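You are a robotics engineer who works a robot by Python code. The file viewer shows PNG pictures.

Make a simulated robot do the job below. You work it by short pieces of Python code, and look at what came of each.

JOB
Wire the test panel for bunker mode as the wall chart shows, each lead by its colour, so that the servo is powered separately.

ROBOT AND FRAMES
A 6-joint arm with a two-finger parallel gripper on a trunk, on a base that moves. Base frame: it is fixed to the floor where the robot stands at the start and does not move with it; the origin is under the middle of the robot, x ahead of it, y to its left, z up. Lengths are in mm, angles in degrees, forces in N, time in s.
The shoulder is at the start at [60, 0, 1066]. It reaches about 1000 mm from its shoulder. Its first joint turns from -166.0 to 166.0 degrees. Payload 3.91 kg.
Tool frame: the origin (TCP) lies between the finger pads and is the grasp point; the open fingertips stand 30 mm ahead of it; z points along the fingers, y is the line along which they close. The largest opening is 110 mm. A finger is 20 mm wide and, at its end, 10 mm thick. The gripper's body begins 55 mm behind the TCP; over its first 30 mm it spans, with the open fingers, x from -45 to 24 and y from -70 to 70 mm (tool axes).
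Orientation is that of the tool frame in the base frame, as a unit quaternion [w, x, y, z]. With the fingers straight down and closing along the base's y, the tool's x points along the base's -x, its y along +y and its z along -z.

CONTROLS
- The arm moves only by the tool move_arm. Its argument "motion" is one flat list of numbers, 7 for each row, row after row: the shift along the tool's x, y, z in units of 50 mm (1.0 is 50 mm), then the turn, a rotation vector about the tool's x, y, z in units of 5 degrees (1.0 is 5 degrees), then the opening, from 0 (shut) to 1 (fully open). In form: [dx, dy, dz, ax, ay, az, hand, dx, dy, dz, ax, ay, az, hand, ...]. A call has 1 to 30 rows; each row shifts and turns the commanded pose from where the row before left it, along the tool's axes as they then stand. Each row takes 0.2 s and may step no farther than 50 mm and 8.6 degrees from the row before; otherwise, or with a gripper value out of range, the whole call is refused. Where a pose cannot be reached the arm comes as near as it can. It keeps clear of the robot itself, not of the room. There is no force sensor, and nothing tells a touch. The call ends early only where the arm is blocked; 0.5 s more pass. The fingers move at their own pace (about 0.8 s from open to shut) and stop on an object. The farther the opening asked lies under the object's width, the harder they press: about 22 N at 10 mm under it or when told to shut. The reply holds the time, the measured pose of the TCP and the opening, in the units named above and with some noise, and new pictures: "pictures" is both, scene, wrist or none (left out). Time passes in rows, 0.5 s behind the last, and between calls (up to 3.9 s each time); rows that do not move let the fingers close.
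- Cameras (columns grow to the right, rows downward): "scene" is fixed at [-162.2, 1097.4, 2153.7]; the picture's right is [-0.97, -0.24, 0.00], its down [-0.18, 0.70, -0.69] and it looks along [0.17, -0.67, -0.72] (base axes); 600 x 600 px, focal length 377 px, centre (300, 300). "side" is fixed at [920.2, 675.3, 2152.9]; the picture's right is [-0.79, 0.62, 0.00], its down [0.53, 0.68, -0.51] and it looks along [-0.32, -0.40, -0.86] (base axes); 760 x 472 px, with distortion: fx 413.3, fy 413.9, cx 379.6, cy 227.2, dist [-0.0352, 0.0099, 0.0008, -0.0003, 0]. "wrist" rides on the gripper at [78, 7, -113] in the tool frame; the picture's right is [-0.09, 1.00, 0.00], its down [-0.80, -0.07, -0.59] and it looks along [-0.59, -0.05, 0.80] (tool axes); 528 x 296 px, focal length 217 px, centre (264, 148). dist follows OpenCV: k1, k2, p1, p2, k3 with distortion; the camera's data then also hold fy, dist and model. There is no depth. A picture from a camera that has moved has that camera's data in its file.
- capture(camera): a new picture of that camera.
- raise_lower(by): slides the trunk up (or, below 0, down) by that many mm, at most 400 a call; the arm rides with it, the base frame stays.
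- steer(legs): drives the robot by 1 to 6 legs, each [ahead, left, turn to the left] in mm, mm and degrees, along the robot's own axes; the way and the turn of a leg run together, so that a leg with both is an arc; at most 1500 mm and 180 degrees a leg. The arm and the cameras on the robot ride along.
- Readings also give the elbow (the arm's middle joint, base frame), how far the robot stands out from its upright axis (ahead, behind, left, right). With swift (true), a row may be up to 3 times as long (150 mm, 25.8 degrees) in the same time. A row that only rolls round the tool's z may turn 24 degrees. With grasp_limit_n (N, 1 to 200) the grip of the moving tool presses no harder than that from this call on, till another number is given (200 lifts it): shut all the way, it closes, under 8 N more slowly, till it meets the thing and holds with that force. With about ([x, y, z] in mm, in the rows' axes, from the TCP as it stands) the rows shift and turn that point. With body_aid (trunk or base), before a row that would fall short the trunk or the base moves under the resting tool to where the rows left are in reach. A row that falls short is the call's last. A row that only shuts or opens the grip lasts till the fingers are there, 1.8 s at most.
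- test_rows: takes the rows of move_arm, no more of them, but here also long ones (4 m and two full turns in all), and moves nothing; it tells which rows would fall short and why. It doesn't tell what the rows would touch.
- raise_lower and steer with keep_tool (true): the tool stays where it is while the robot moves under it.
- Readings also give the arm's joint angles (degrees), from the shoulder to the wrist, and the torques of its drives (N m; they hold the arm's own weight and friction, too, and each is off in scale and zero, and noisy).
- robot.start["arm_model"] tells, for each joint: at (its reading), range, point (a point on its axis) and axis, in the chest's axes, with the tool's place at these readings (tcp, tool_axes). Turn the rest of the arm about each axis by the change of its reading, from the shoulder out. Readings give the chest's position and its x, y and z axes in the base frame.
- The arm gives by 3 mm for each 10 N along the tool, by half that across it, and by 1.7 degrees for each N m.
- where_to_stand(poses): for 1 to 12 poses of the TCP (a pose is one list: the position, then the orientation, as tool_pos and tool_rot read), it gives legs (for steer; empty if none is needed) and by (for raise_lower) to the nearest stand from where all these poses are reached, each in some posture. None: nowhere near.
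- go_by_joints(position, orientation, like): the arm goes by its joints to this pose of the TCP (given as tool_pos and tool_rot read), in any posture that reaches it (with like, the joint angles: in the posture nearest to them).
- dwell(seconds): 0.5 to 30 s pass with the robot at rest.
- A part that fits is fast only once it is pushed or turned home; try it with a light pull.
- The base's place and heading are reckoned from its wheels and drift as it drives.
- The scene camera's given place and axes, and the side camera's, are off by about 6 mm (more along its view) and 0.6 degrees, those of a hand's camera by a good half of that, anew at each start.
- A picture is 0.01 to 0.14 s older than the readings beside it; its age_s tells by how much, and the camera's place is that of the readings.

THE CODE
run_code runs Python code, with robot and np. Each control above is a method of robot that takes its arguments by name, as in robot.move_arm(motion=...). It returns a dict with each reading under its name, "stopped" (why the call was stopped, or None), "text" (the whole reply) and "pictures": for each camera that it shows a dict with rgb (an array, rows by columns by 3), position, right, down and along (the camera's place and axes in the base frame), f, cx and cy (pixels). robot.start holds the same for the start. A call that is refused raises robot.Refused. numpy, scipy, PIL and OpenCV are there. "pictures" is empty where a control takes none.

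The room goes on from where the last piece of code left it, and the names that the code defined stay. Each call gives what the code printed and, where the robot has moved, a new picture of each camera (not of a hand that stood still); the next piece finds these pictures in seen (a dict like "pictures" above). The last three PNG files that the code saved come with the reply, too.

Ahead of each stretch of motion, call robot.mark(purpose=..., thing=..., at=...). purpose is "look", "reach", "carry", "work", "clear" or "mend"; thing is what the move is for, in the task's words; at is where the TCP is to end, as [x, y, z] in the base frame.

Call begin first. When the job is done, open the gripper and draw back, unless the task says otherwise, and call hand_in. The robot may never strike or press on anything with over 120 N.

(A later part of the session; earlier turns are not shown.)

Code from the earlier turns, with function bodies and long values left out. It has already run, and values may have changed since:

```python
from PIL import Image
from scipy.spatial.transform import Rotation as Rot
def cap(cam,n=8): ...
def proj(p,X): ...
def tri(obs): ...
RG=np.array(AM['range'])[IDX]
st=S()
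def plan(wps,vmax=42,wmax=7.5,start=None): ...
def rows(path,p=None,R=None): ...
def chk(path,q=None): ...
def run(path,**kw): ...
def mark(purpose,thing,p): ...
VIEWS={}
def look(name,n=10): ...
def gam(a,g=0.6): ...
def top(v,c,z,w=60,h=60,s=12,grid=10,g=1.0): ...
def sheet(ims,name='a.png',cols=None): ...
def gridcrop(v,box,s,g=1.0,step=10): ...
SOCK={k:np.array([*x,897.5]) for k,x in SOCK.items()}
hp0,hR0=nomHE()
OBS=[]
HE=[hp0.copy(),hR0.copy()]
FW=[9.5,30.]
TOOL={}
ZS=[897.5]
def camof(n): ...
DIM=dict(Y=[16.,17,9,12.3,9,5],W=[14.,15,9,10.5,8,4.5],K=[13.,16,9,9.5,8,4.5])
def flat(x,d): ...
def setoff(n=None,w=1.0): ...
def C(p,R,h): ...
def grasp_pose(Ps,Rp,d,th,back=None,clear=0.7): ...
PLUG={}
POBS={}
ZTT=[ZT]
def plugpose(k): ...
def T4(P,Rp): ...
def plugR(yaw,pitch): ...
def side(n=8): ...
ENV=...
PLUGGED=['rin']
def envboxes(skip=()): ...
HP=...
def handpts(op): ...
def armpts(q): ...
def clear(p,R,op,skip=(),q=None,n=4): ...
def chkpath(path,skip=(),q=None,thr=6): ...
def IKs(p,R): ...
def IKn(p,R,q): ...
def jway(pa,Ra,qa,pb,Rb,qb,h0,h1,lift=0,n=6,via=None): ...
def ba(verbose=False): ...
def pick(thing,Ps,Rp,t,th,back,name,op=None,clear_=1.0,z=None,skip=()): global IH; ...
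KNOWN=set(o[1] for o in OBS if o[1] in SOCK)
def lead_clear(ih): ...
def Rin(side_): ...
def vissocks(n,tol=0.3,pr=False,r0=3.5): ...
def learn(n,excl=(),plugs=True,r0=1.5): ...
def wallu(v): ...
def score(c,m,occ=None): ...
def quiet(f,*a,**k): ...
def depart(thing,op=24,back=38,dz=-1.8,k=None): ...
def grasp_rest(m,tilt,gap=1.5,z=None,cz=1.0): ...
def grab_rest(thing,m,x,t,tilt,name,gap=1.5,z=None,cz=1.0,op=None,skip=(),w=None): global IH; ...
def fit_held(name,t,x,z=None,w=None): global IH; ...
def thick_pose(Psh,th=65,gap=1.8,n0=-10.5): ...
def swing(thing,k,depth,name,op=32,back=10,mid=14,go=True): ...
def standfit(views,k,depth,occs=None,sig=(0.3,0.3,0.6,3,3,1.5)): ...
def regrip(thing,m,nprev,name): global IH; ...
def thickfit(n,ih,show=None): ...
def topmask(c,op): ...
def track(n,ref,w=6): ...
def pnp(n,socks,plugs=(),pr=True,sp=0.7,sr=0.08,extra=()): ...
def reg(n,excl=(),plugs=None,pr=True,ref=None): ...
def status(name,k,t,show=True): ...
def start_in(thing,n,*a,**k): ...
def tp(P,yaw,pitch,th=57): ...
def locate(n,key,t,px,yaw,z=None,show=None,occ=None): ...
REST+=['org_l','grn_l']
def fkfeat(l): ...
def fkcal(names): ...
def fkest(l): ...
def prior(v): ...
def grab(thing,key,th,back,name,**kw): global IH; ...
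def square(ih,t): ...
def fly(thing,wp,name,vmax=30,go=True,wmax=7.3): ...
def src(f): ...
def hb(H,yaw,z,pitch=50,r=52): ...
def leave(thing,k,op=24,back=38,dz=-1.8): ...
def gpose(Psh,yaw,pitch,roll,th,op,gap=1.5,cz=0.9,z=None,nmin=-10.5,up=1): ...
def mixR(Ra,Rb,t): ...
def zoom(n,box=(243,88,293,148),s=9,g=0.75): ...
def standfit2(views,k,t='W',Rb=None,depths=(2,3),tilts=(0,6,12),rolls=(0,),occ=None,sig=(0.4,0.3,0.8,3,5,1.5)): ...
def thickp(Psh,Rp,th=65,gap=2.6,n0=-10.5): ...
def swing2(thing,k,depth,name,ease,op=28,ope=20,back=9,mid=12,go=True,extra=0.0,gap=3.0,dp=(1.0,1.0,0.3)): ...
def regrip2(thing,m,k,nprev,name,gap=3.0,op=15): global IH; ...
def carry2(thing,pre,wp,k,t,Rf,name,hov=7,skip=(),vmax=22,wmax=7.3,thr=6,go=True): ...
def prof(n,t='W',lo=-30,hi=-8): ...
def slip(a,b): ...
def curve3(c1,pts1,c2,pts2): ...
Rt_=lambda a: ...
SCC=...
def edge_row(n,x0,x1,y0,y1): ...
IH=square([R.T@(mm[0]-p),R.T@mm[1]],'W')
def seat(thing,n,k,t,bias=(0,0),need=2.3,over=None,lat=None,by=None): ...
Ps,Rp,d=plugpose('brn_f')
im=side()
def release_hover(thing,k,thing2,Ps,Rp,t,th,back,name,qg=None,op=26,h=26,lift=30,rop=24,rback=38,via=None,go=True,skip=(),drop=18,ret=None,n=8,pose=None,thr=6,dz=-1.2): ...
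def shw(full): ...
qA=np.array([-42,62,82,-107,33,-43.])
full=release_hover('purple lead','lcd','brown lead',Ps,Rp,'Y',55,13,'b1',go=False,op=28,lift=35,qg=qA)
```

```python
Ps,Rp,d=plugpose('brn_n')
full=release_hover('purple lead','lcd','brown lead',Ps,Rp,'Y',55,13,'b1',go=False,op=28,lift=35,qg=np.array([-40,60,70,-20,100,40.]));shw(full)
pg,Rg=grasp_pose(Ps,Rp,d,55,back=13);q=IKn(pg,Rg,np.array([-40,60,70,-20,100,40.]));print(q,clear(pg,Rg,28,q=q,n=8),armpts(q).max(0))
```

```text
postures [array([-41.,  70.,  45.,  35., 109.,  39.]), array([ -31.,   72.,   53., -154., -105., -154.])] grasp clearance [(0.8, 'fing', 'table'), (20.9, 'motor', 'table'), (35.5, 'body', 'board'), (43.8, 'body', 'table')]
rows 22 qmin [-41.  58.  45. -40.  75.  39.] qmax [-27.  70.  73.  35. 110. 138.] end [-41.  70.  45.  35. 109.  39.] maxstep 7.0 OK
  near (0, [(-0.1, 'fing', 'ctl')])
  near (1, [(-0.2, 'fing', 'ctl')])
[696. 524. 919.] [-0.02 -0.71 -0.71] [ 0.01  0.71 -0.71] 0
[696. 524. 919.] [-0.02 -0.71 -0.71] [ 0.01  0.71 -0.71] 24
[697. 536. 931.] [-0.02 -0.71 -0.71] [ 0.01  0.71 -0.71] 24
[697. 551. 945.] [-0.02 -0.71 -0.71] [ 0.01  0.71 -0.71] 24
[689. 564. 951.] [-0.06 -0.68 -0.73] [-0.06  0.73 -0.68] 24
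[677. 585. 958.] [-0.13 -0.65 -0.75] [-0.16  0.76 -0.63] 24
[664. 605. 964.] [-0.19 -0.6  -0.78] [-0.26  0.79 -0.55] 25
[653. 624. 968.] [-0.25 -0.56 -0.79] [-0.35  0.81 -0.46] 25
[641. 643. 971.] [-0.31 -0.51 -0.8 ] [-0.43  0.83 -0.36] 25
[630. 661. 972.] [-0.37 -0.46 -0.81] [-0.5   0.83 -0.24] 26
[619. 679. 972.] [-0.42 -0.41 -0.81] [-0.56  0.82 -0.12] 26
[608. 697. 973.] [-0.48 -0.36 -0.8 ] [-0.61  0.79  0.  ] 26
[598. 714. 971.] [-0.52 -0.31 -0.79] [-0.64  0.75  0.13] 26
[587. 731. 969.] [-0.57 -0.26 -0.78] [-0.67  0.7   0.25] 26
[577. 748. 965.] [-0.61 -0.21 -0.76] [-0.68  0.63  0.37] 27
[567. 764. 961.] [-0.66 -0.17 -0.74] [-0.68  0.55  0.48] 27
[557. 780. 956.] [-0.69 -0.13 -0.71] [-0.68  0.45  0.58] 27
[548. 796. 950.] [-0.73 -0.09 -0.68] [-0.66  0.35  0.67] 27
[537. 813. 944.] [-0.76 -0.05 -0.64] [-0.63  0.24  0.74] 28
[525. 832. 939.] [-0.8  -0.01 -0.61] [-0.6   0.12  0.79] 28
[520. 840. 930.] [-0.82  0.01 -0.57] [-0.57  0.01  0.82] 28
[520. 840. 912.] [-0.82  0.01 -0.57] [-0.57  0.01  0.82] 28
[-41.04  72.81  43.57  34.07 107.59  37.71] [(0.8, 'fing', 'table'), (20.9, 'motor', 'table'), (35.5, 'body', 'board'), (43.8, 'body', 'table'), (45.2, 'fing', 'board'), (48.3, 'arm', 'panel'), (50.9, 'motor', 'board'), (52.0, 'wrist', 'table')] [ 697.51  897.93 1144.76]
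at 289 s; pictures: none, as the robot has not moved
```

```python
full=release_hover('purple lead','lcd','brown lead',Ps,Rp,'Y',55,13,'b1',go=True,op=28,lift=35,rback=46,qg=np.array([-40,60,70,-20,100,40.]))
c=camof('b1');print(proj(c,np.array([Ps+[0,0,3]])))
Image.fromarray(gam(VIEWS['b1r']['rgb'],0.8)).resize((1584,888),Image.BICUBIC).rotate(180).save('a.png')
gridcrop(VIEWS['b1'],(200,50,340,180),7,0.8).save('b.png')
```

```text
postures [array([-41.,  70.,  45.,  35., 109.,  39.]), array([ -31.,   72.,   53., -154., -105., -154.])] grasp clearance [(0.8, 'fing', 'table'), (20.9, 'motor', 'table'), (35.5, 'body', 'board'), (43.8, 'body', 'table')]
rows 22 qmin [-41.  58.  45. -40.  75.  39.] qmax [-27.  70.  73.  35. 110. 138.] end [-41.  70.  45.  35. 109.  39.] maxstep 7.0 OK
  near (0, [(-0.1, 'fing', 'ctl')])
  near (1, [(-0.2, 'fing', 'ctl')])
every row is in reach 22
t 290.6 p [697.66 557.   952.6 ] err [0.51 0.1  1.45] rot err [-0.14 -0.37  0.12] op 23.9 q [-30.2  59.   69.5 -38.5  80.5 136.6] tq [  1.23 -26.87  -7.03  -1.25   0.53   0.17] chest [  73.46  446.81 1065.9 ]  
t 294.7 p [519.66 841.25 912.6 ] err [-0.73  0.77  1.03] rot err [-0.4  -0.44  0.43] op 28.1 q [-41.   69.9  44.9  34.  109.   38.4] tq [  1.3  -30.76  -7.24  -0.42   0.56   0.27] chest [  74.74  447.6  1065.4 ]  
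pnp b1 [ 0.43 -0.08  0.51 -0.01  0.01  0.03] [] ['org_l', 'grn_l', 'brn_n'] tracked 0 med res 0.15
[[273.1  126.16]]
at 295 s; pictures: scene, wrist, side, a.png, b.png
```

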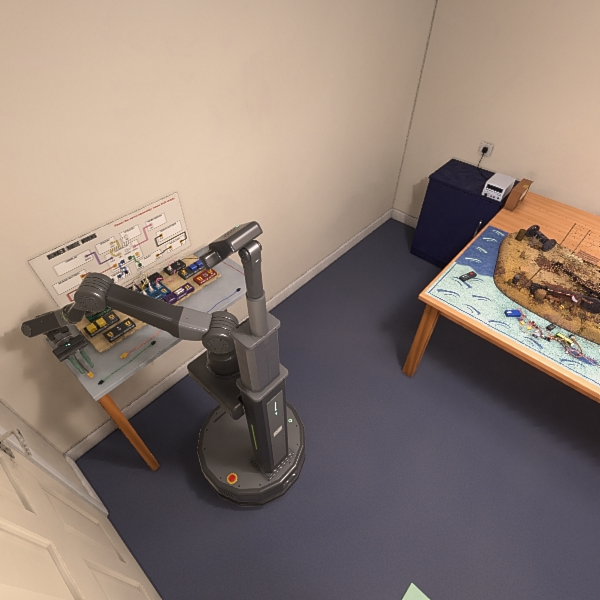

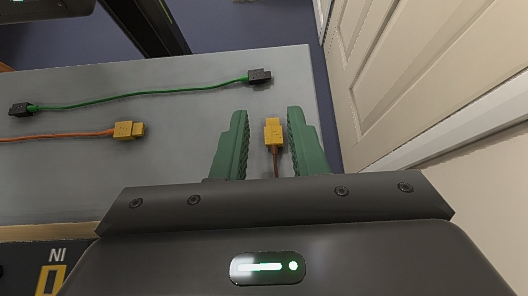

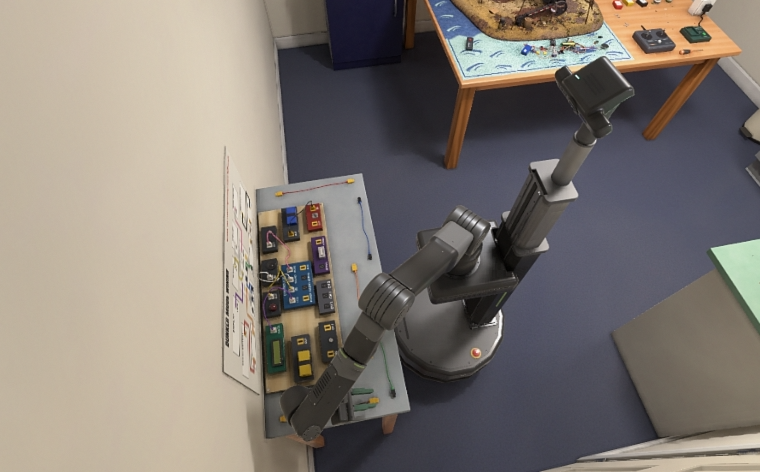

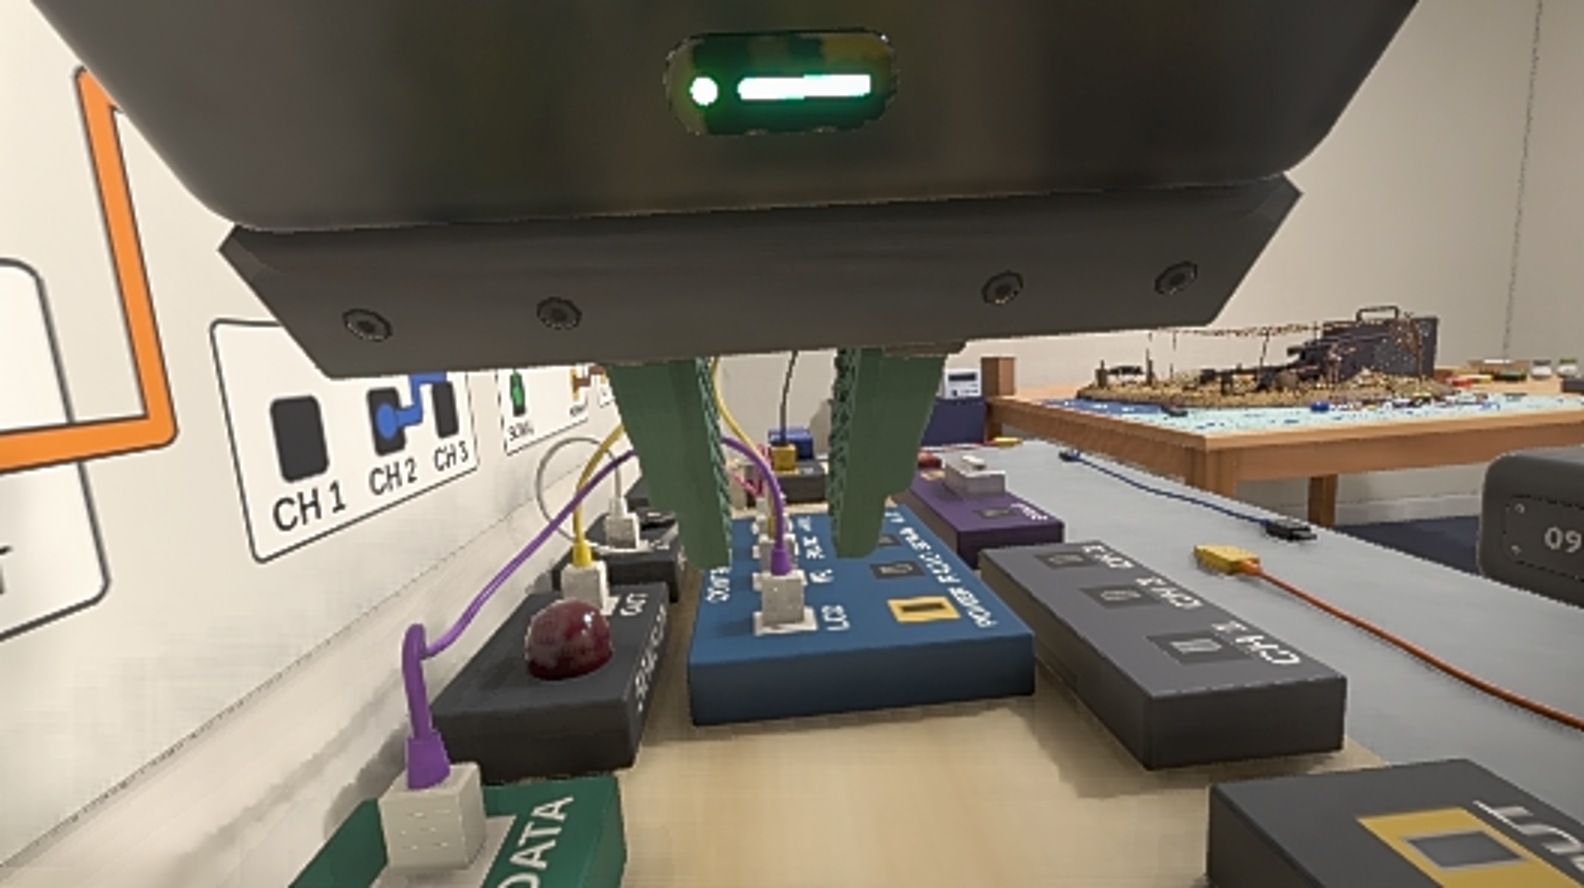

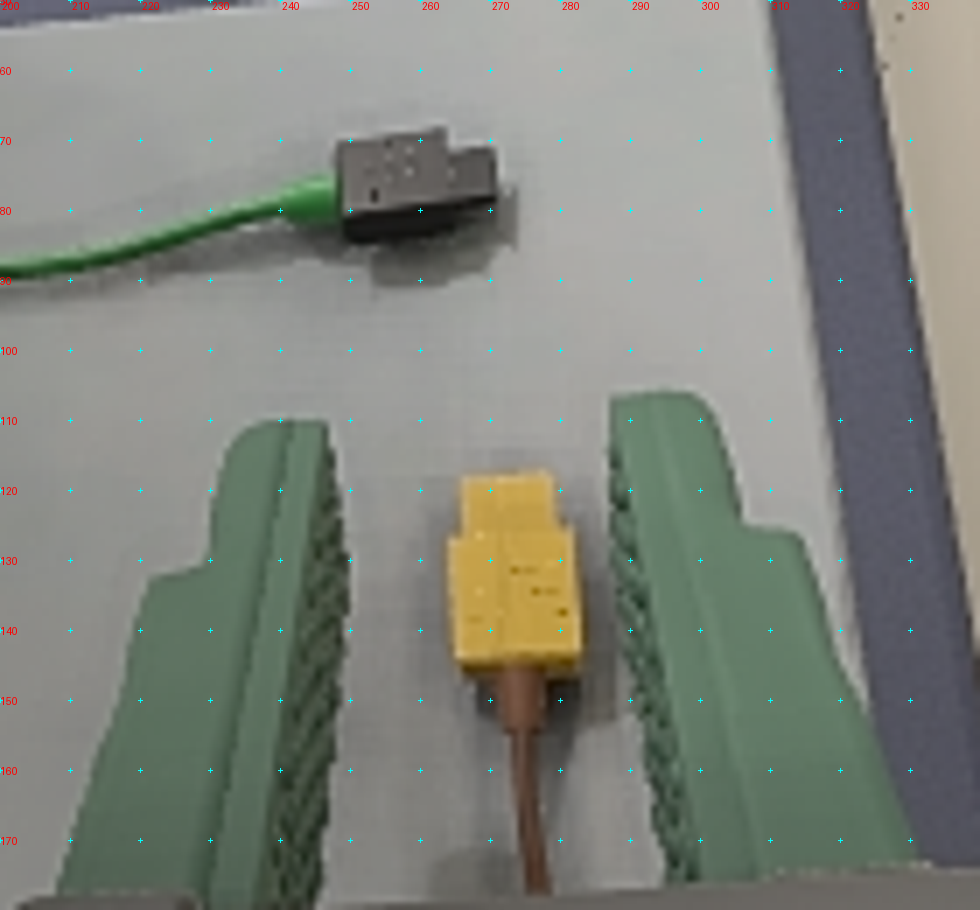

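```python
ims=[];x=locate('b1','brn_n','Y',(273,130),179.4,show=ims)
sd=side(10);sc=dict(SCC,rgb=cap('scene',10)['rgb'])
sheet([gridcrop(sd,(250,185,345,325),7,0.8),gridcrop(sc,(120,215,240,335),8,0.8)],'b.png')
setoff('b1');grab('brown lead','brn_n',55,13,'b2',clear_=1.2);IH=square(IH,'Y')
```

```text
brn_n 0.66 [489.48 843.38 179.83]
offset [ 0.21 -0.34  0.56] [-0.33 -0.42  0.38]
grasp clearance [(1.3, 'fing', 'table'), (21.4, 'motor', 'table'), (36.1, 'body', 'board'), (44.3, 'body', 'table')]
rows 5 qmin [-41.  71.  43.  34. 108.  38.] qmax [-41.  73.  44.  35. 109.  38.] end [-41.  73.  43.  34. 108.  38.] maxstep 1.0 OK
t 296.2 p [519.97 843.22 885.9 ] err [-1.14 -0.41  0.19] rot err [-0.19 -0.35  0.17] op 15.0 q [-41.1  72.5  44.1  34.  107.4  37.3] tq [  1.31 -30.94  -7.01  -0.39   0.62   0.25] chest [  74.74  447.6  1065.4 ]  
true-target [-1.23 -0.7  -1.23]
pnp b2 [ 0.11 -0.11  0.99  0.01  0.02  0.04] [] ['org_l', 'grn_l'] tracked 0 med res 0.13
corner [501.32 842.67   0.99] [-1.11 -0.81 -0.24]
0.51 [488.92 842.49 178.94] [-0.59 -0.25 38.56] [-124.89    0.49 -179.47] finger over shoulder 0.9571884015683138
fit [ 0.1   0.12  0.05  2.77 -0.51] +- [0.15 0.09 0.3  0.57 0.42] n [80] rms 0.63
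at 296 s; pictures: scene, wrist, side, b.png, a.png
```

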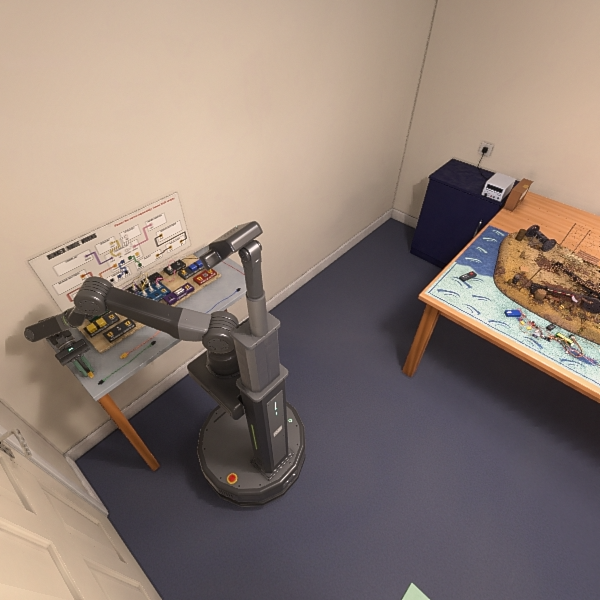

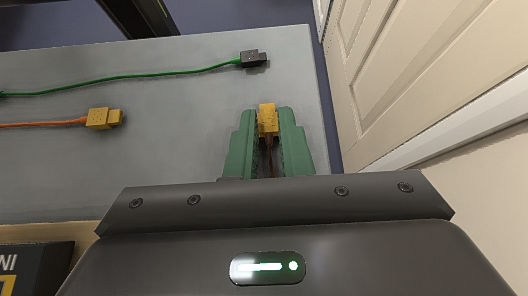

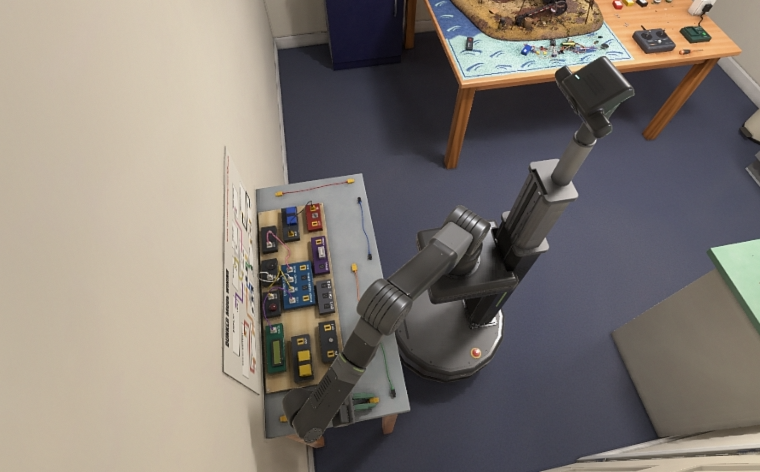

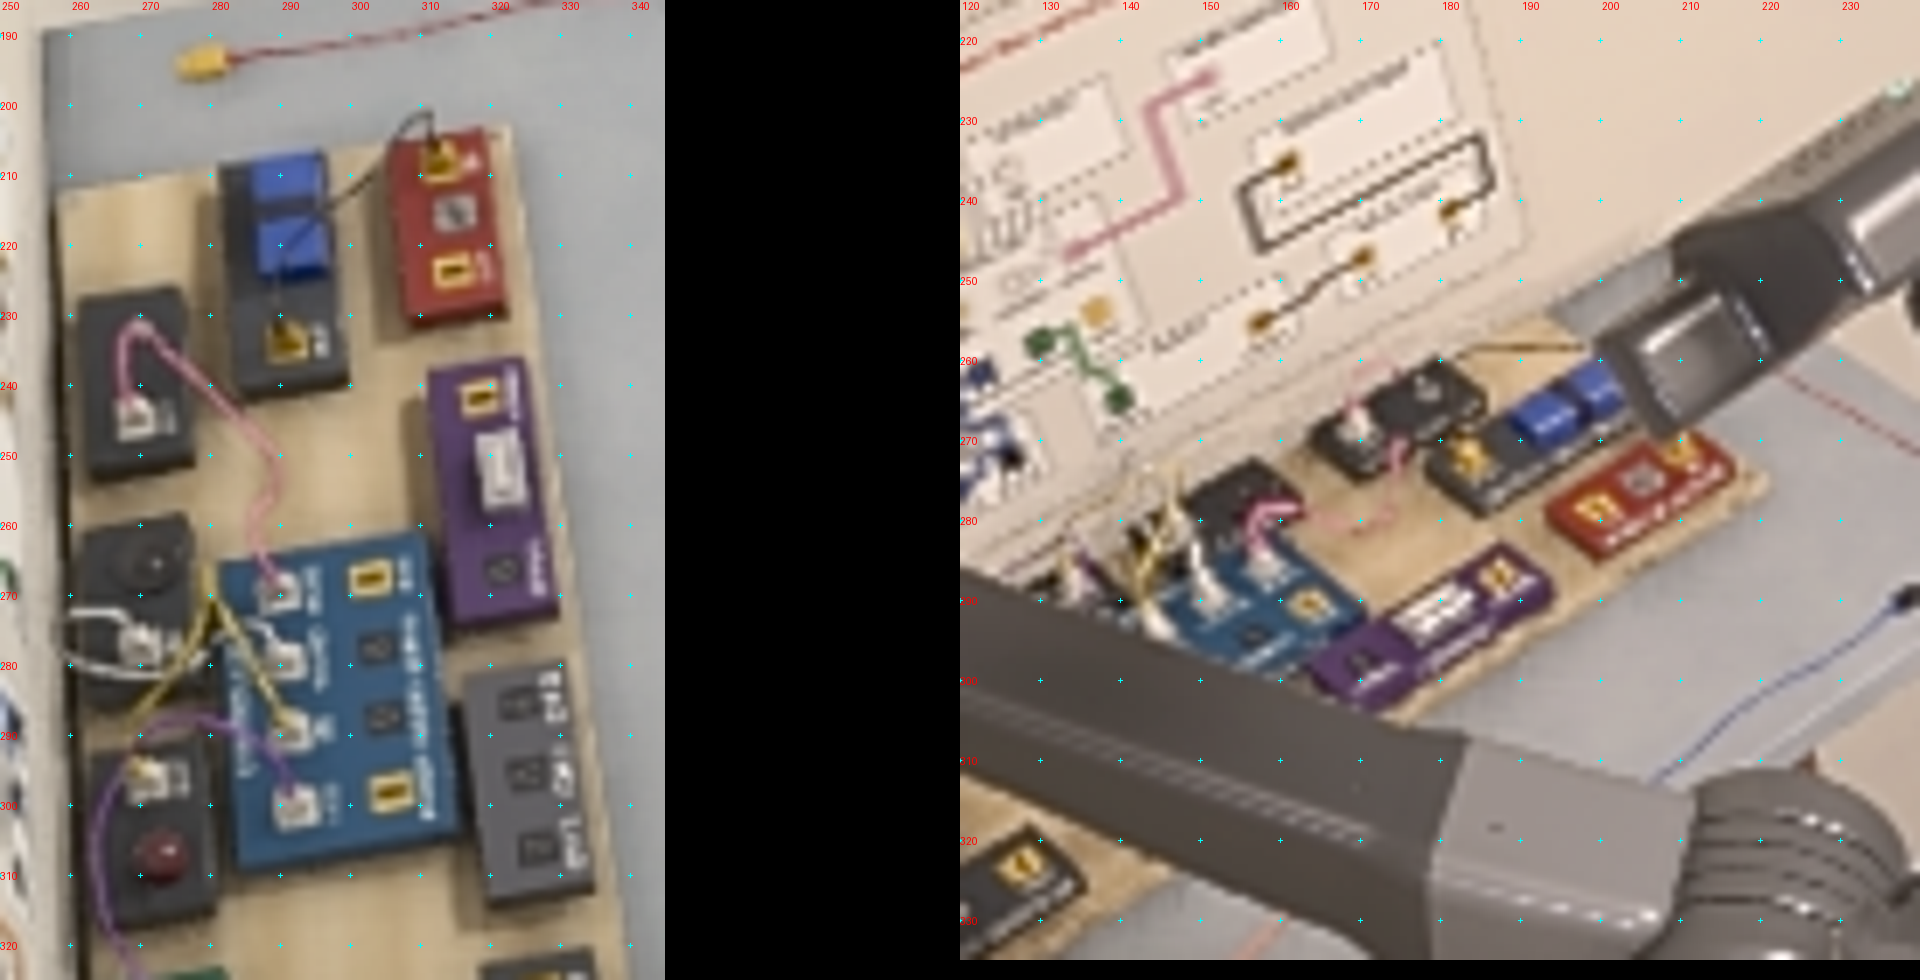

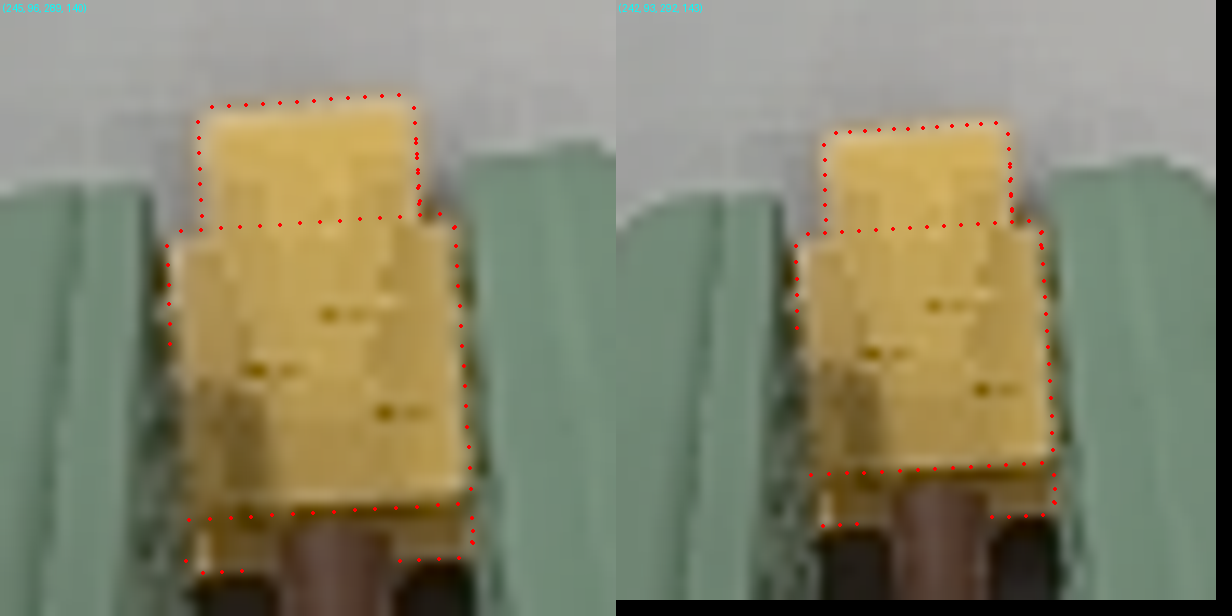

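```python
wp=[([497,842.5,888],plugR(180,8)),([545,842,962],plugR(180,27)),([610,841,1025],plugR(180,42)),([655,838,1075],plugR(179,50)),([650,830,1120],plugR(176,50))]
wp2=[hb((620,790),168,1135),hb((520,700),150,1130),hb((490,500),125,1125),hb((482,280),103,1115),hb((478,150),93,1105),hb((478,112),90,1098)]
path=plan([C(*T4(P,R_),0) for P,R_ in wp+wp2],vmax=30,wmax=7.3);Q=chkpath(path);print(len(path));print(Q[::4].round())
for i in (0,):print(robot.test_rows(motion=rows(path[:30]))['text'])
print([ (p+R@IH[0]).round() for p,R,h in path])
```

```text
rows 40 qmin [-47.   6.  36.   4.  79.  37.] qmax [ 32.  70.  97.  32. 105.  79.] end [32. 23. 82.  4. 79. 56.] maxstep 8.0 OK
40
[[-41.  70.  46.  32. 105.  37.]
 [-43.  56.  50.  18.  95.  41.]
 [-42.  53.  41.   7.  94.  42.]
 [-43.  45.  42.   4.  97.  50.]
 [-47.  27.  69.   5.  86.  66.]
 [-42.  16.  85.   6.  80.  78.]
 [-28.   8.  94.   6.  79.  78.]
 [-10.   6.  97.   5.  79.  72.]
 [  9.  10.  94.   5.  79.  65.]
 [ 25.  17.  87.   5.  79.  58.]]
every row is in reach
[array([493., 843., 876.]), array([501., 843., 898.]), array([514., 843., 921.]), array([531., 843., 945.]), array([549., 843., 967.]), array([569., 842., 987.]), array([ 591.,  842., 1007.]), array([ 613.,  842., 1028.]), array([ 638.,  841., 1049.]), array([ 654.,  839., 1071.]), array([ 653.,  835., 1102.]), array([ 648.,  829., 1122.]), array([ 626.,  821., 1129.]), array([ 594.,  811., 1133.]), array([ 565.,  800., 1134.]), array([ 539.,  786., 1134.]), array([ 512.,  769., 1132.]), array([ 489.,  751., 1131.]), array([ 475.,  730., 1130.]), array([ 471.,  708., 1129.]), array([ 467.,  682., 1128.]), array([ 464.,  654., 1127.]), array([ 462.,  625., 1127.]), array([ 461.,  595., 1126.]), array([ 460.,  565., 1125.]), array([ 460.,  536., 1124.]),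 array([ 460.,  508., 1123.]), array([ 461.,  480., 1122.]), array([ 463.,  452., 1121.]), array([ 465.,  424., 1120.]), array([ 466.,  396., 1118.]), array([ 468.,  368., 1117.]), array([ 469.,  340., 1115.]), array([ 471.,  312., 1113.]), array([ 472.,  284., 1112.]), array([ 473.,  256., 1110.]), array([ 474.,  228., 1107.]), array([ 475.,  200., 1104.]), array([ 477.,  177., 1100.]), array([ 478.,  165., 1097.])]
at 296 s; pictures: scene, wrist, side
```

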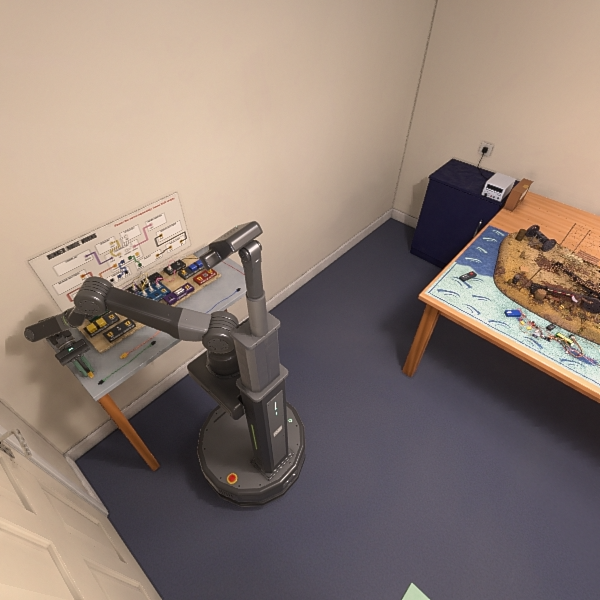

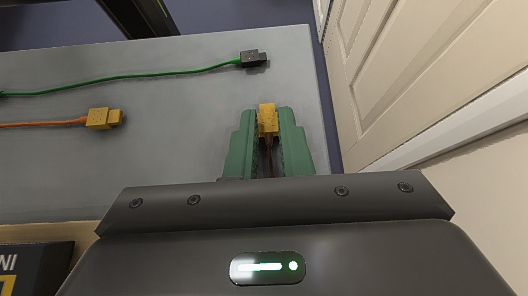

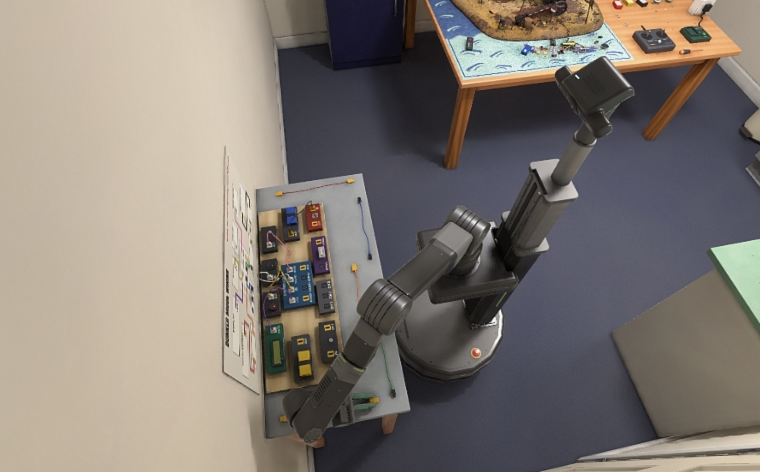

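```python
path=fly('brown lead',wp,'b3',vmax=30)
sd=side(6);sc=dict(SCC,rgb=cap('scene',6)['rgb'])
P=np.array([650,830,1120.]);H=np.array([[705,826,913.],P]);print(proj(sd,H),proj(sc,H))
sheet([gridcrop(sd,(230,370,350,472),7,0.8),gridcrop(sc,(10,260,130,380),7,0.8)],'b.png')
```

```text
rows 12 qmin [-43.  49.  35.   4.  93.  37.] qmax [-42.  70.  50.  32. 105.  46.] end [-42.  49.  35.   4.  99.  46.] maxstep 5.0 OK
every row is in reach
t 299.0 p [ 649.79  831.39 1159.3 ] err [-2.85  1.06  1.41] rot err [-0.09 -0.59  0.55] op 15.0 q [-42.3  48.7  36.3   3.8  98.2  45.7] tq [  1.36 -27.36  -9.09  -1.02   0.14   0.26] chest [  74.35  447.28 1065.4 ]  
[[298.28 405.8 ]
 [306.74 391.24]] [[ 64.87 336.25]
 [ 45.15 309.91]]
at 300 s; pictures: scene, wrist, side, b.png
```

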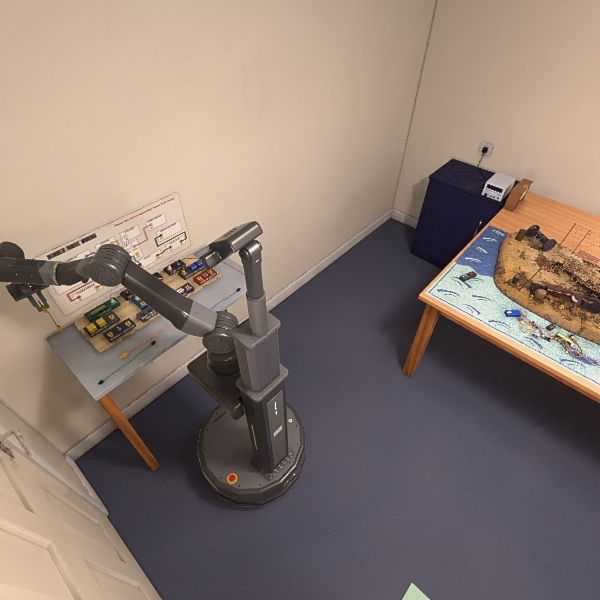

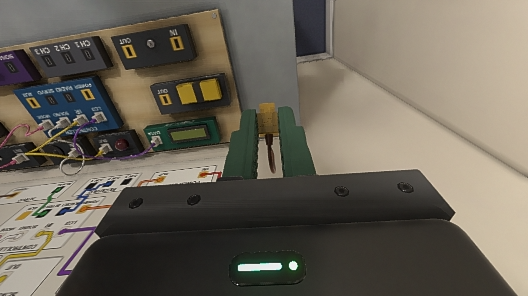

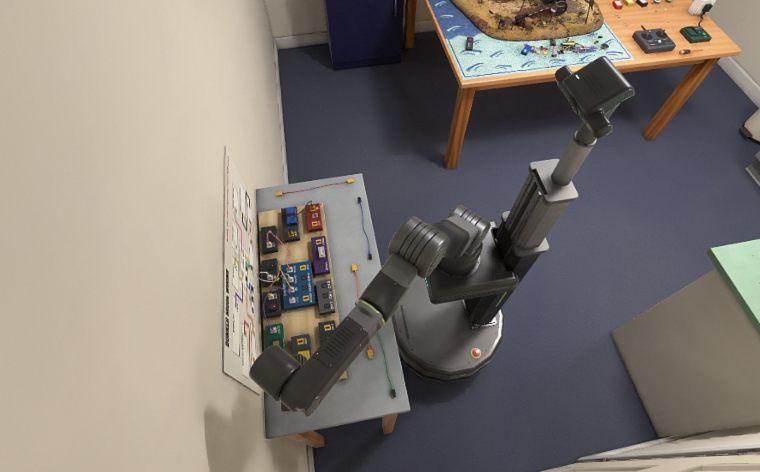

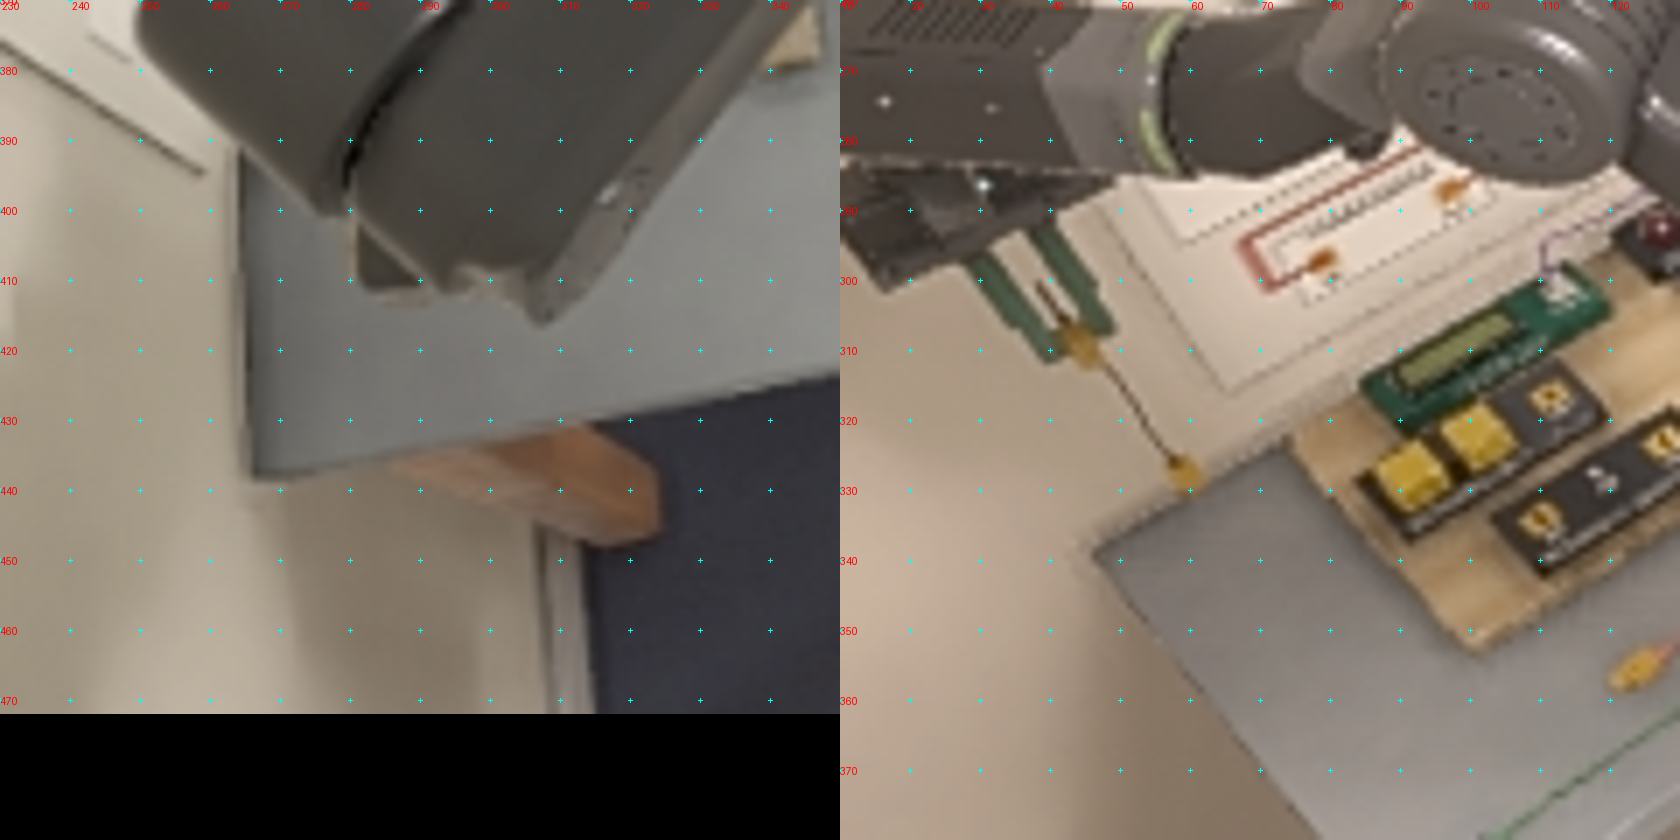

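```python
reg('b3');c=camof('b3');print(tri([(c,(268,118)),(sc,(59.5,327.5))]),tri([(c,(268,108)),(sc,(60.5,330))]))
print(proj(c,np.array([SOCK['swin'],SOCK['swout'],SOCK['bb']])));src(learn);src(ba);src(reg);print(KNOWN)
Image.fromarray(gam(VIEWS['b3']['rgb'],0.8)).crop((0,0,330,200)).resize((1650,1000),Image.BICUBIC).save('a.png')
```

```text
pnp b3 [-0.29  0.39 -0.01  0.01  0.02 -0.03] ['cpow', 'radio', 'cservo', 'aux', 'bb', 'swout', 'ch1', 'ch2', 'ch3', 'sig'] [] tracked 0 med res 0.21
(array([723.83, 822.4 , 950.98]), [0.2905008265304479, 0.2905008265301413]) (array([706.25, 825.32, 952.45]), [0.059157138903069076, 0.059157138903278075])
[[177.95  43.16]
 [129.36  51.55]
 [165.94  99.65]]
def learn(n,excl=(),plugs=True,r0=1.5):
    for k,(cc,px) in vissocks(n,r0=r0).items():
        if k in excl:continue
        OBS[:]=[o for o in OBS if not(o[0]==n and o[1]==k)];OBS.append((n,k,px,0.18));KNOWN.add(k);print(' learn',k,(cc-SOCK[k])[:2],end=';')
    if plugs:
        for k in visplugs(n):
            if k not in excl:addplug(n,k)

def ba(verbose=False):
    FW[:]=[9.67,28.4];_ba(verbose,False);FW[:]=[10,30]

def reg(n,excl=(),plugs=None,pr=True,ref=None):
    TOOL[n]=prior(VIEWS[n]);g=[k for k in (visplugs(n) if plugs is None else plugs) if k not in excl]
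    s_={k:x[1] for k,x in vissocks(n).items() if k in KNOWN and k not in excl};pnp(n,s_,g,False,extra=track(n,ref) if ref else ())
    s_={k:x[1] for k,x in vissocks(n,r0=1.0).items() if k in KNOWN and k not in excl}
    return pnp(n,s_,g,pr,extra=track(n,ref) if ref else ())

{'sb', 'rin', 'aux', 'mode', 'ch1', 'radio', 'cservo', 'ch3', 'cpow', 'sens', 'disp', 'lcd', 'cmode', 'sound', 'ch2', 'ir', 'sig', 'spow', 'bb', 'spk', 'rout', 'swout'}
at 300 s; pictures: a.png
```

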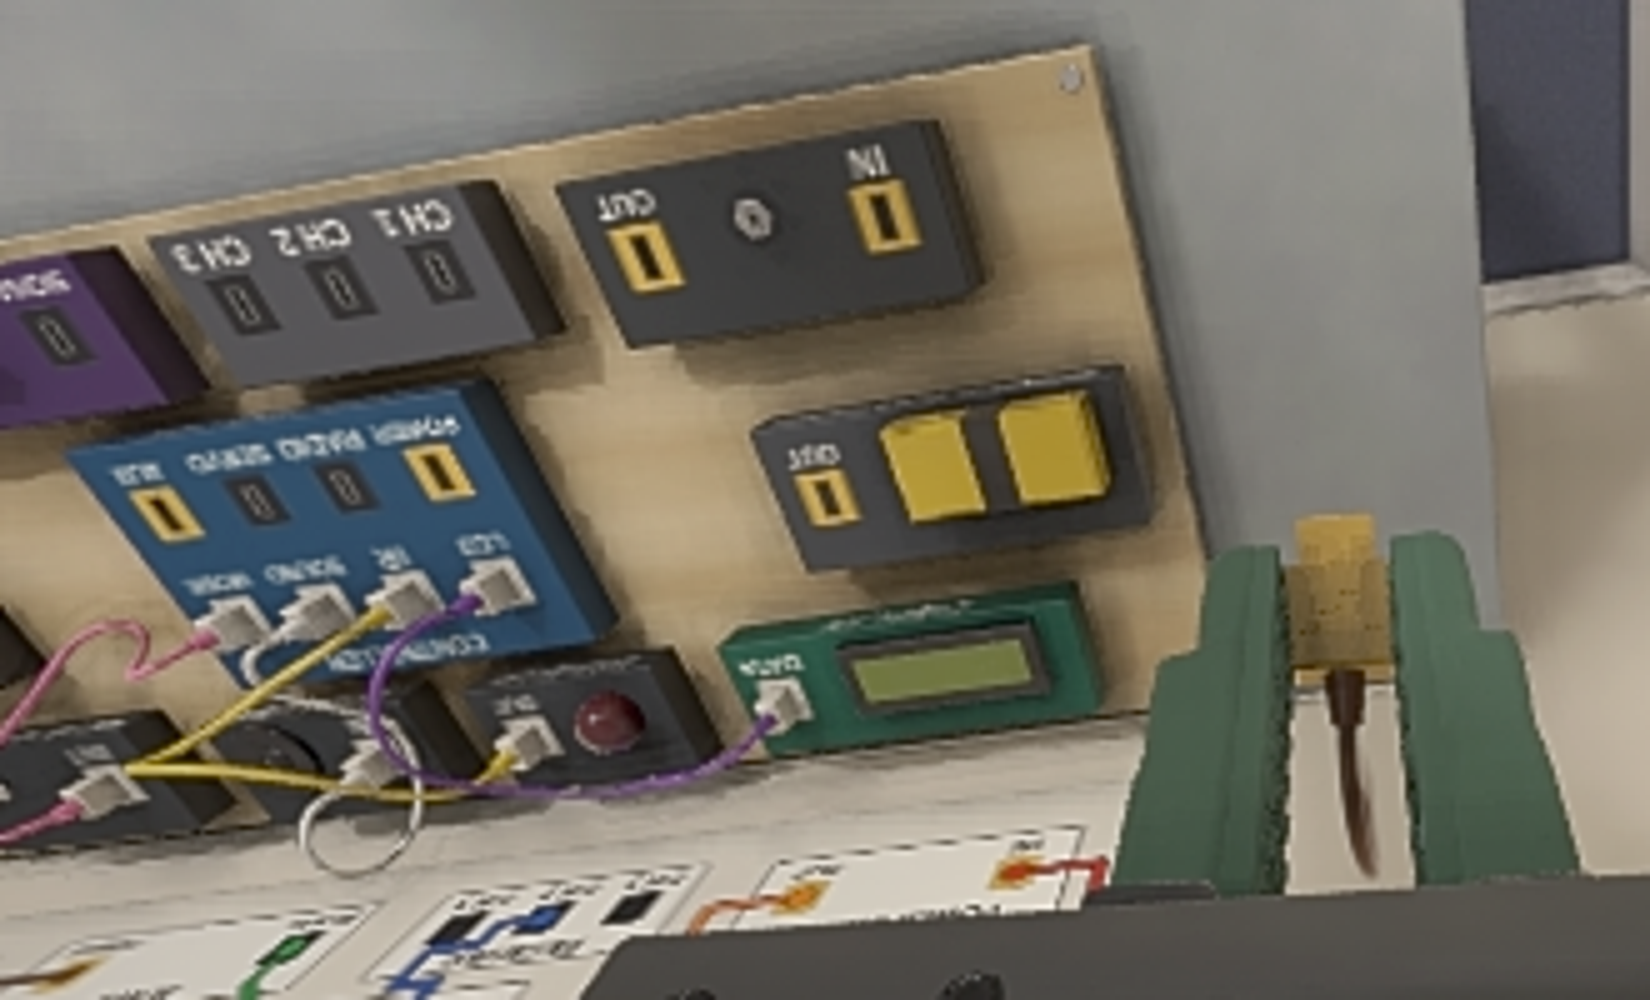

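```python
import copy
SOCK0=copy.deepcopy(SOCK)
print({k:v[0].round(1) for k,v in vissocks('b3',r0=2.5).items()})
learn('b3',plugs=False,r0=2.5)
for n in('p9b','p12b','p14'):
    v=vissocks(n,r0=2.5)
    if 'swin' in v:print(n,v['swin'])
ih0=copy.deepcopy(IH);ba();print({k:(SOCK[k]-SOCK0[k])[:2].round(1) for k in SOCK});print(IH[0]-ih0[0])
```

```text
{'cpow': array([653.1, 501.7, 891.3]), 'radio': array([652.7, 465.1, 891.3]), 'aux': array([652.2, 392.2, 891.3]), 'bb': array([684.4, 637.9, 891.3]), 'swin': array([597.8, 693.1, 891.3]), 'swout': array([597.2, 610.8, 891.3]), 'ch1': array([590.7, 541.2, 891.3]), 'ch2': array([590.2, 505.3, 891.3]), 'ch3': array([590. , 469.5, 891.3])}
 learn cpow [-0.03 -0.02]; learn radio [-0.11  0.21]; learn aux [0.01 0.22]; learn bb [-0.04 -1.02]; learn swin [ 0.09 -1.63]; learn swout [-0.07 -0.22]; learn ch1 [0.15 0.01]; learn ch2 [0.06 0.06]; learn ch3 [0.13 0.31];p9b (array([597.88, 693.2 , 891.32]), array([183.42,  22.58]))
p12b (array([597.89, 693.52, 891.32]), array([389.43,  12.42]))
p14 (array([597.93, 692.51, 891.32]), array([489.15, 227.19]))
HE [  50.94 -130.64  -45.17  -24.21  -13.22  -24.25] +- [32.69 54.45 32.43 10.39  2.89 11.18] pad [ 23.9  -35.33] zs,zt [813.7 771.9] [34.05 25.67] rms 173.59
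{'Y': array([16.11, 17.34,  9.36, 12.19,  9.4 ,  3.92]), 'W': array([14.55, 12.7 ,  7.06, 10.01,  7.66,  3.68]), 'K': array([11.64, 16.08,  8.16,  8.96,  6.32,  3.35])}
big [('W1', 'rin', array([28.8, 67.4])), ('W1', 'rout', array([10.6, 68.6])), ('W1', 'spow', array([21.3, 72.9])), ('W1', 'mode', array([ 61. , -14.5])), ('W1', 'sb', array([28.7, 28. ])), ('W1', 'lcd', array([-25.7,   8.6])), ('W1', 'ir', array([ 26.8, -27.8])), ('W1', 'bb', array([80.6, 30.8])), ('W1', 'disp', array([12.3, 53.5])), ('W1', 'ch3', array([-22.2, -15.9])), ('o1', 'screw', array([-27.8, -19.2])), ('W1', 'screw', array([18.5, 23.9])), ('k1', 'screw', array([-36.9, -53.6])), ('k2', 'rin', array([ -46. , -182.6])), ('k2', 'screw', array([-21.7, -46.1])), ('k3', 'rin', array([ -45.9, -184.5])), ('k4', 'screw', array([37.2, 23. ])), ('k3', 'screw', array([-24.7, -46.2])), ('k11', 'ch2', array([ 11.2, -18.9])), ('k11', 'ch3', array([ 10.2, -50.3])), ('k11', 'sig', array([-89.3, -27.1])), ('k11', 'cpow', array([-27. , -15.3])), ('k11', 'radio', array([-57.4,   5.3])), ('k11', 'cservo', array([-45.8,  -9.6])), ('k13', 'mode', array([-22.8,  59.5])), ('k13', 'sb', array([ 52.5, -14.4])), ('k13', 'spow', array([243.6,  26.6])), ('k13', 'rout', array([ 18.8, -65.6])), ('k12', 'cservo', array([-149.2,   20.9])), ('k12', 'aux', array([-117.4,  -29.4])), ('k12', 'ch3', array([-51. ,  -4.1])), ('k12', 'sig', array([-106.6,  -21.7])), ('k4', 'mode', array([-97.9, -77.4])), ('k4', 'rin', array([-63.1,  59.8])), ('o1', 'mode', array([151.6,  67.5])), ('o1', 'sb', array([ 52.4, -20.9])), ('o1', 'spow', array([-17.2, -66.7])), ('o1', 'rout', array([-31.6, -61.3])), ('o1', 'rin', array([-49.9, -40.3])), ('k1', 'sb', array([  70.4, -216.5])), ('k1', 'rin', array([ -59.2, -129.4])), ('p1', 'sens', array([-168.4,  248.8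])), ('p1', 'lcd', array([150.3, 390.7])), ('p1', 'ir', array([129.2, 189.8])), ('p1', 'sound', array([114.1, -27.2])), ('p1', 'cmode', array([-135.7, -162. ])), ('p1', 'cpow', array([352.1, 382.9])), ('p1', 'radio', array([326.6, 170.1])), ('p1', 'cservo', array([306.2, -28. ])), ('p1', 'aux', array([ 283.8, -223.2])), ('p1', 'ch1', array([653.3, 597.6])), ('p1', 'ch2', array([629.8, 394.3])), ('p1', 'ch3', array([601.8, 194.8])), ('p1', 'sig', array([ 540.2, -175.9])), ('p2', 'swout', array([-105.1,  189.1])), ('p2', 'ch1', array([-255.8, -256.8])), ('p2', 'ch2', array([-365.2, -535.2])), ('p2', 'ch3', array([-504.2, -864.5])), ('p8', 'spk', array([-798.5,   40.4])), ('p8', 'mode', array([-965.8, -254.2])), ('p8', 'sound', array([-231.7,  -72.1])), ('p8', 'radio', array([456.3, -57.4])), ('p8', 'cservo', array([  91.7, -310.5])), ('p8', 'aux', array([-246.8, -479.3])), ('p8', 'ch3', array([1253.2, -737.9])), ('p8', 'spow', array([-677.7, -931.9])), ('p8', 'rout', array([-1604.6,  -963.5])), ('p3', 'swout', array([-1197. ,  -233.8])), ('p17', 'disp', array([-111. ,  -67.5])), ('p17', 'sens', array([-52.9, -88.4])), ('p17', 'mode', array([157.2, -44.8])), ('p17', 'lcd', array([-66.1, -52.2])), ('p17', 'sound', array([-46.7, -31.7])), ('p17', 'cpow', array([-103.7,   18.2])), ('p17', 'radio', array([-79.5,   3.1])), ('p17', 'cservo', array([-53.6,  10.6])), ('p17', 'aux', array([-63.1,   8.8])), ('p17', 'bb', array([-174.3,  -34. ])), ('b3', 'cpow', array([113.4,  31. ])), ('b3', 'radio', array([72.5, 41.6])), ('b3', 'aux', array([12.1, 75.2])), ('b3', 'bb', array([314.2, -43.6])), ('b3', 'swin', array([-92.,  -5.])), ('b3', 'swout', array([-58.3,  -7.8])), ('b3', 'ch1', array([-14.7,   1.3])), ('b3', 'ch2', array([ 37.6, -11.4])), ('b3', 'ch3', array([ 27.3, -18.8]))]
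{'disp': array([ 12.9, 177.4]), 'sens': array([ 1.8, 86.8]), 'spk': array([-2. , 57.9]), 'mode': array([35.7, 71.4]), 'lcd': array([-30. ,  71.5]), 'ir': array([-49.2,  76.2]), 'sound': array([-12.1,  38.9]), 'cmode': array([-486.3, -229.5]), 'cpow': array([-42.3,  49.6]), 'radio': array([-37.,  32.]), 'cservo': array([-27.6,  21.3]), 'aux': array([-20.8,   9.1]), 'bb': array([-65.1, 181.1]), 'sb': array([45.2, 23.4]), 'swin': array([-104.6,    0.5]), 'swout': array([-92.6,  -3.2]), 'ch1': array([-80.3,   2.3]), 'ch2': array([-79.,  19.]), 'ch3': array([-76.9,  17.2]), 'sig': array([-79.2,  -9.9]), 'spow': array([15.2, 12. ]), 'rout': array([ 38., -20.]), 'rin': array([ 54.7, -33.9])}
[0. 0. 0.]
at 300 s; pictures: none, as the robot has not moved
```

```python
cb3=dict(c)
p0,R0=prior(VIEWS['b3']);x=np.array([-0.29,0.39,-0.01,0.01,0.02,-0.03]);p=p0+x[:3];R=Rot.from_rotvec(np.radians(x[3:])).as_matrix()@R0
Rc=np.stack([cb3['right'],cb3['down'],cb3['along']],1);HE[:]=[R.T@(cb3['position']-p),R.T@Rc]
print(HE[0]-hp0,np.degrees(Rot.from_matrix(HE[1]@hR0.T).as_rotvec()))
print(d,Ps)
DIM['Y']=list(d);DIM['W']=[13.2,15,7.6,10,5.7,3.7];DIM['K']=[11.8,16.1,7.7,9,6,3.4];ZTT[0]=Ps[2]-d[2]/2;ZS[0]=SOCK0['bb'][2];FW[:]=[10,30]
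for k in SOCK:SOCK[k]=SOCK0[k].copy()
for k,x in {'red_f':[720.2,52.6,0.1],'blu_r':[418.9,131.6,-89.6],'org_r':[481.8,406.4,-89.8],'blu_l':[422.,386.8,90.4],'grn_r':[448.5,584.,-86.2],'org_l':[480.4,713.4,90.5],'grn_l':[433.8,839.,93.6],'red_n':[432.2,44.3,181.7]}.items():PLUG[k]=(PLUG[k][0],np.array(x))
reused={'p%d'%i for i in range(1,17)}
OBS[:]=[o for o in OBS if o[0] not in reused]
for k in list(POBS):
    if k[0] in reused:del POBS[k]
for n in list(TOOL):
    if n not in('b1','b2','p16a','p16b','p16c'):del TOOL[n]
KNOWN.discard('swin');print(ZTT,ZS,REST)
for n in('b1','b2','b3','p9b','p12b','p14','b1r'):
    reg(n,excl=('bb','swin'));v=vissocks(n,r0=2.5);print('   ',{k:v[k][0][:2].round(2) for k in v if k in('bb','swin','swout')})
```

```text
[ 0.17 -2.71 -0.49] [-0.07  0.07 -0.08]
[np.float64(15.722061322359412), np.float64(17.149256579711846), np.float64(7.630418917290425), np.float64(12.137134882644515), np.float64(8.633904835994054), np.float64(3.9125466735579106)] [489.55 843.61 863.49]
[np.float64(859.6738660651682)] [np.float64(891.3244470074144)] ['red_f', 'blu_r', 'org_r', 'blu_l', 'grn_r', 'org_l', 'grn_l', 'red_n']
pnp b1 [ 0.25 -0.32  0.22 -0.    0.    0.03] [] ['org_l', 'grn_l'] tracked 0 med res 0.14
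    {}
pnp b2 [ 0.13 -0.08  1.01  0.01  0.02  0.03] [] ['org_l', 'grn_l'] tracked 0 med res 0.13
    {}
pnp b3 [-0.29  0.21 -0.08  0.02  0.01 -0.03] ['cpow', 'radio', 'cservo', 'aux', 'swout', 'ch1', 'ch2', 'ch3', 'sig'] [] tracked 0 med res 0.13
    {'bb': array([684.37, 637.84]), 'swin': array([597.88, 693.05]), 'swout': array([597.2 , 610.75])}
pnp p9b [ 0.24  0.39 -0.09  0.02 -0.02  0.  ] ['cpow', 'radio', 'cservo', 'aux', 'swout', 'ch1', 'ch2', 'ch3'] [] tracked 0 med res 0.19
    {'bb': array([684.34, 637.8 ]), 'swin': array([597.86, 693.01]), 'swout': array([597.11, 610.7 ])}
pnp p12b [-0.46 -0.12 -0.35 -0.01  0.04  0.01] ['cpow', 'aux', 'swout', 'ch1', 'ch2', 'sig', 'spow', 'rout'] [] tracked 0 med res 0.3
    {'bb': array([684.54, 638.16]), 'swin': array([597.94, 693.53]), 'swout': array([597.17, 611.15])}
pnp p14 [ 0.32  0.39  0.01  0.   -0.01  0.04] ['aux', 'ch1', 'sig', 'spow', 'rout'] ['org_r', 'grn_r'] tracked 0 med res 0.15
    {'swin': array([597.94, 692.5 ])}
pnp b1r [ 0.45  0.36 -0.23 -0.02 -0.01 -0.01] ['cpow', 'radio', 'swout', 'ch1', 'ch2'] [] tracked 0 med res 0.27
    {'swout': array([597.12, 610.91])}
at 300 s; pictures: none, as the robot has not moved
```

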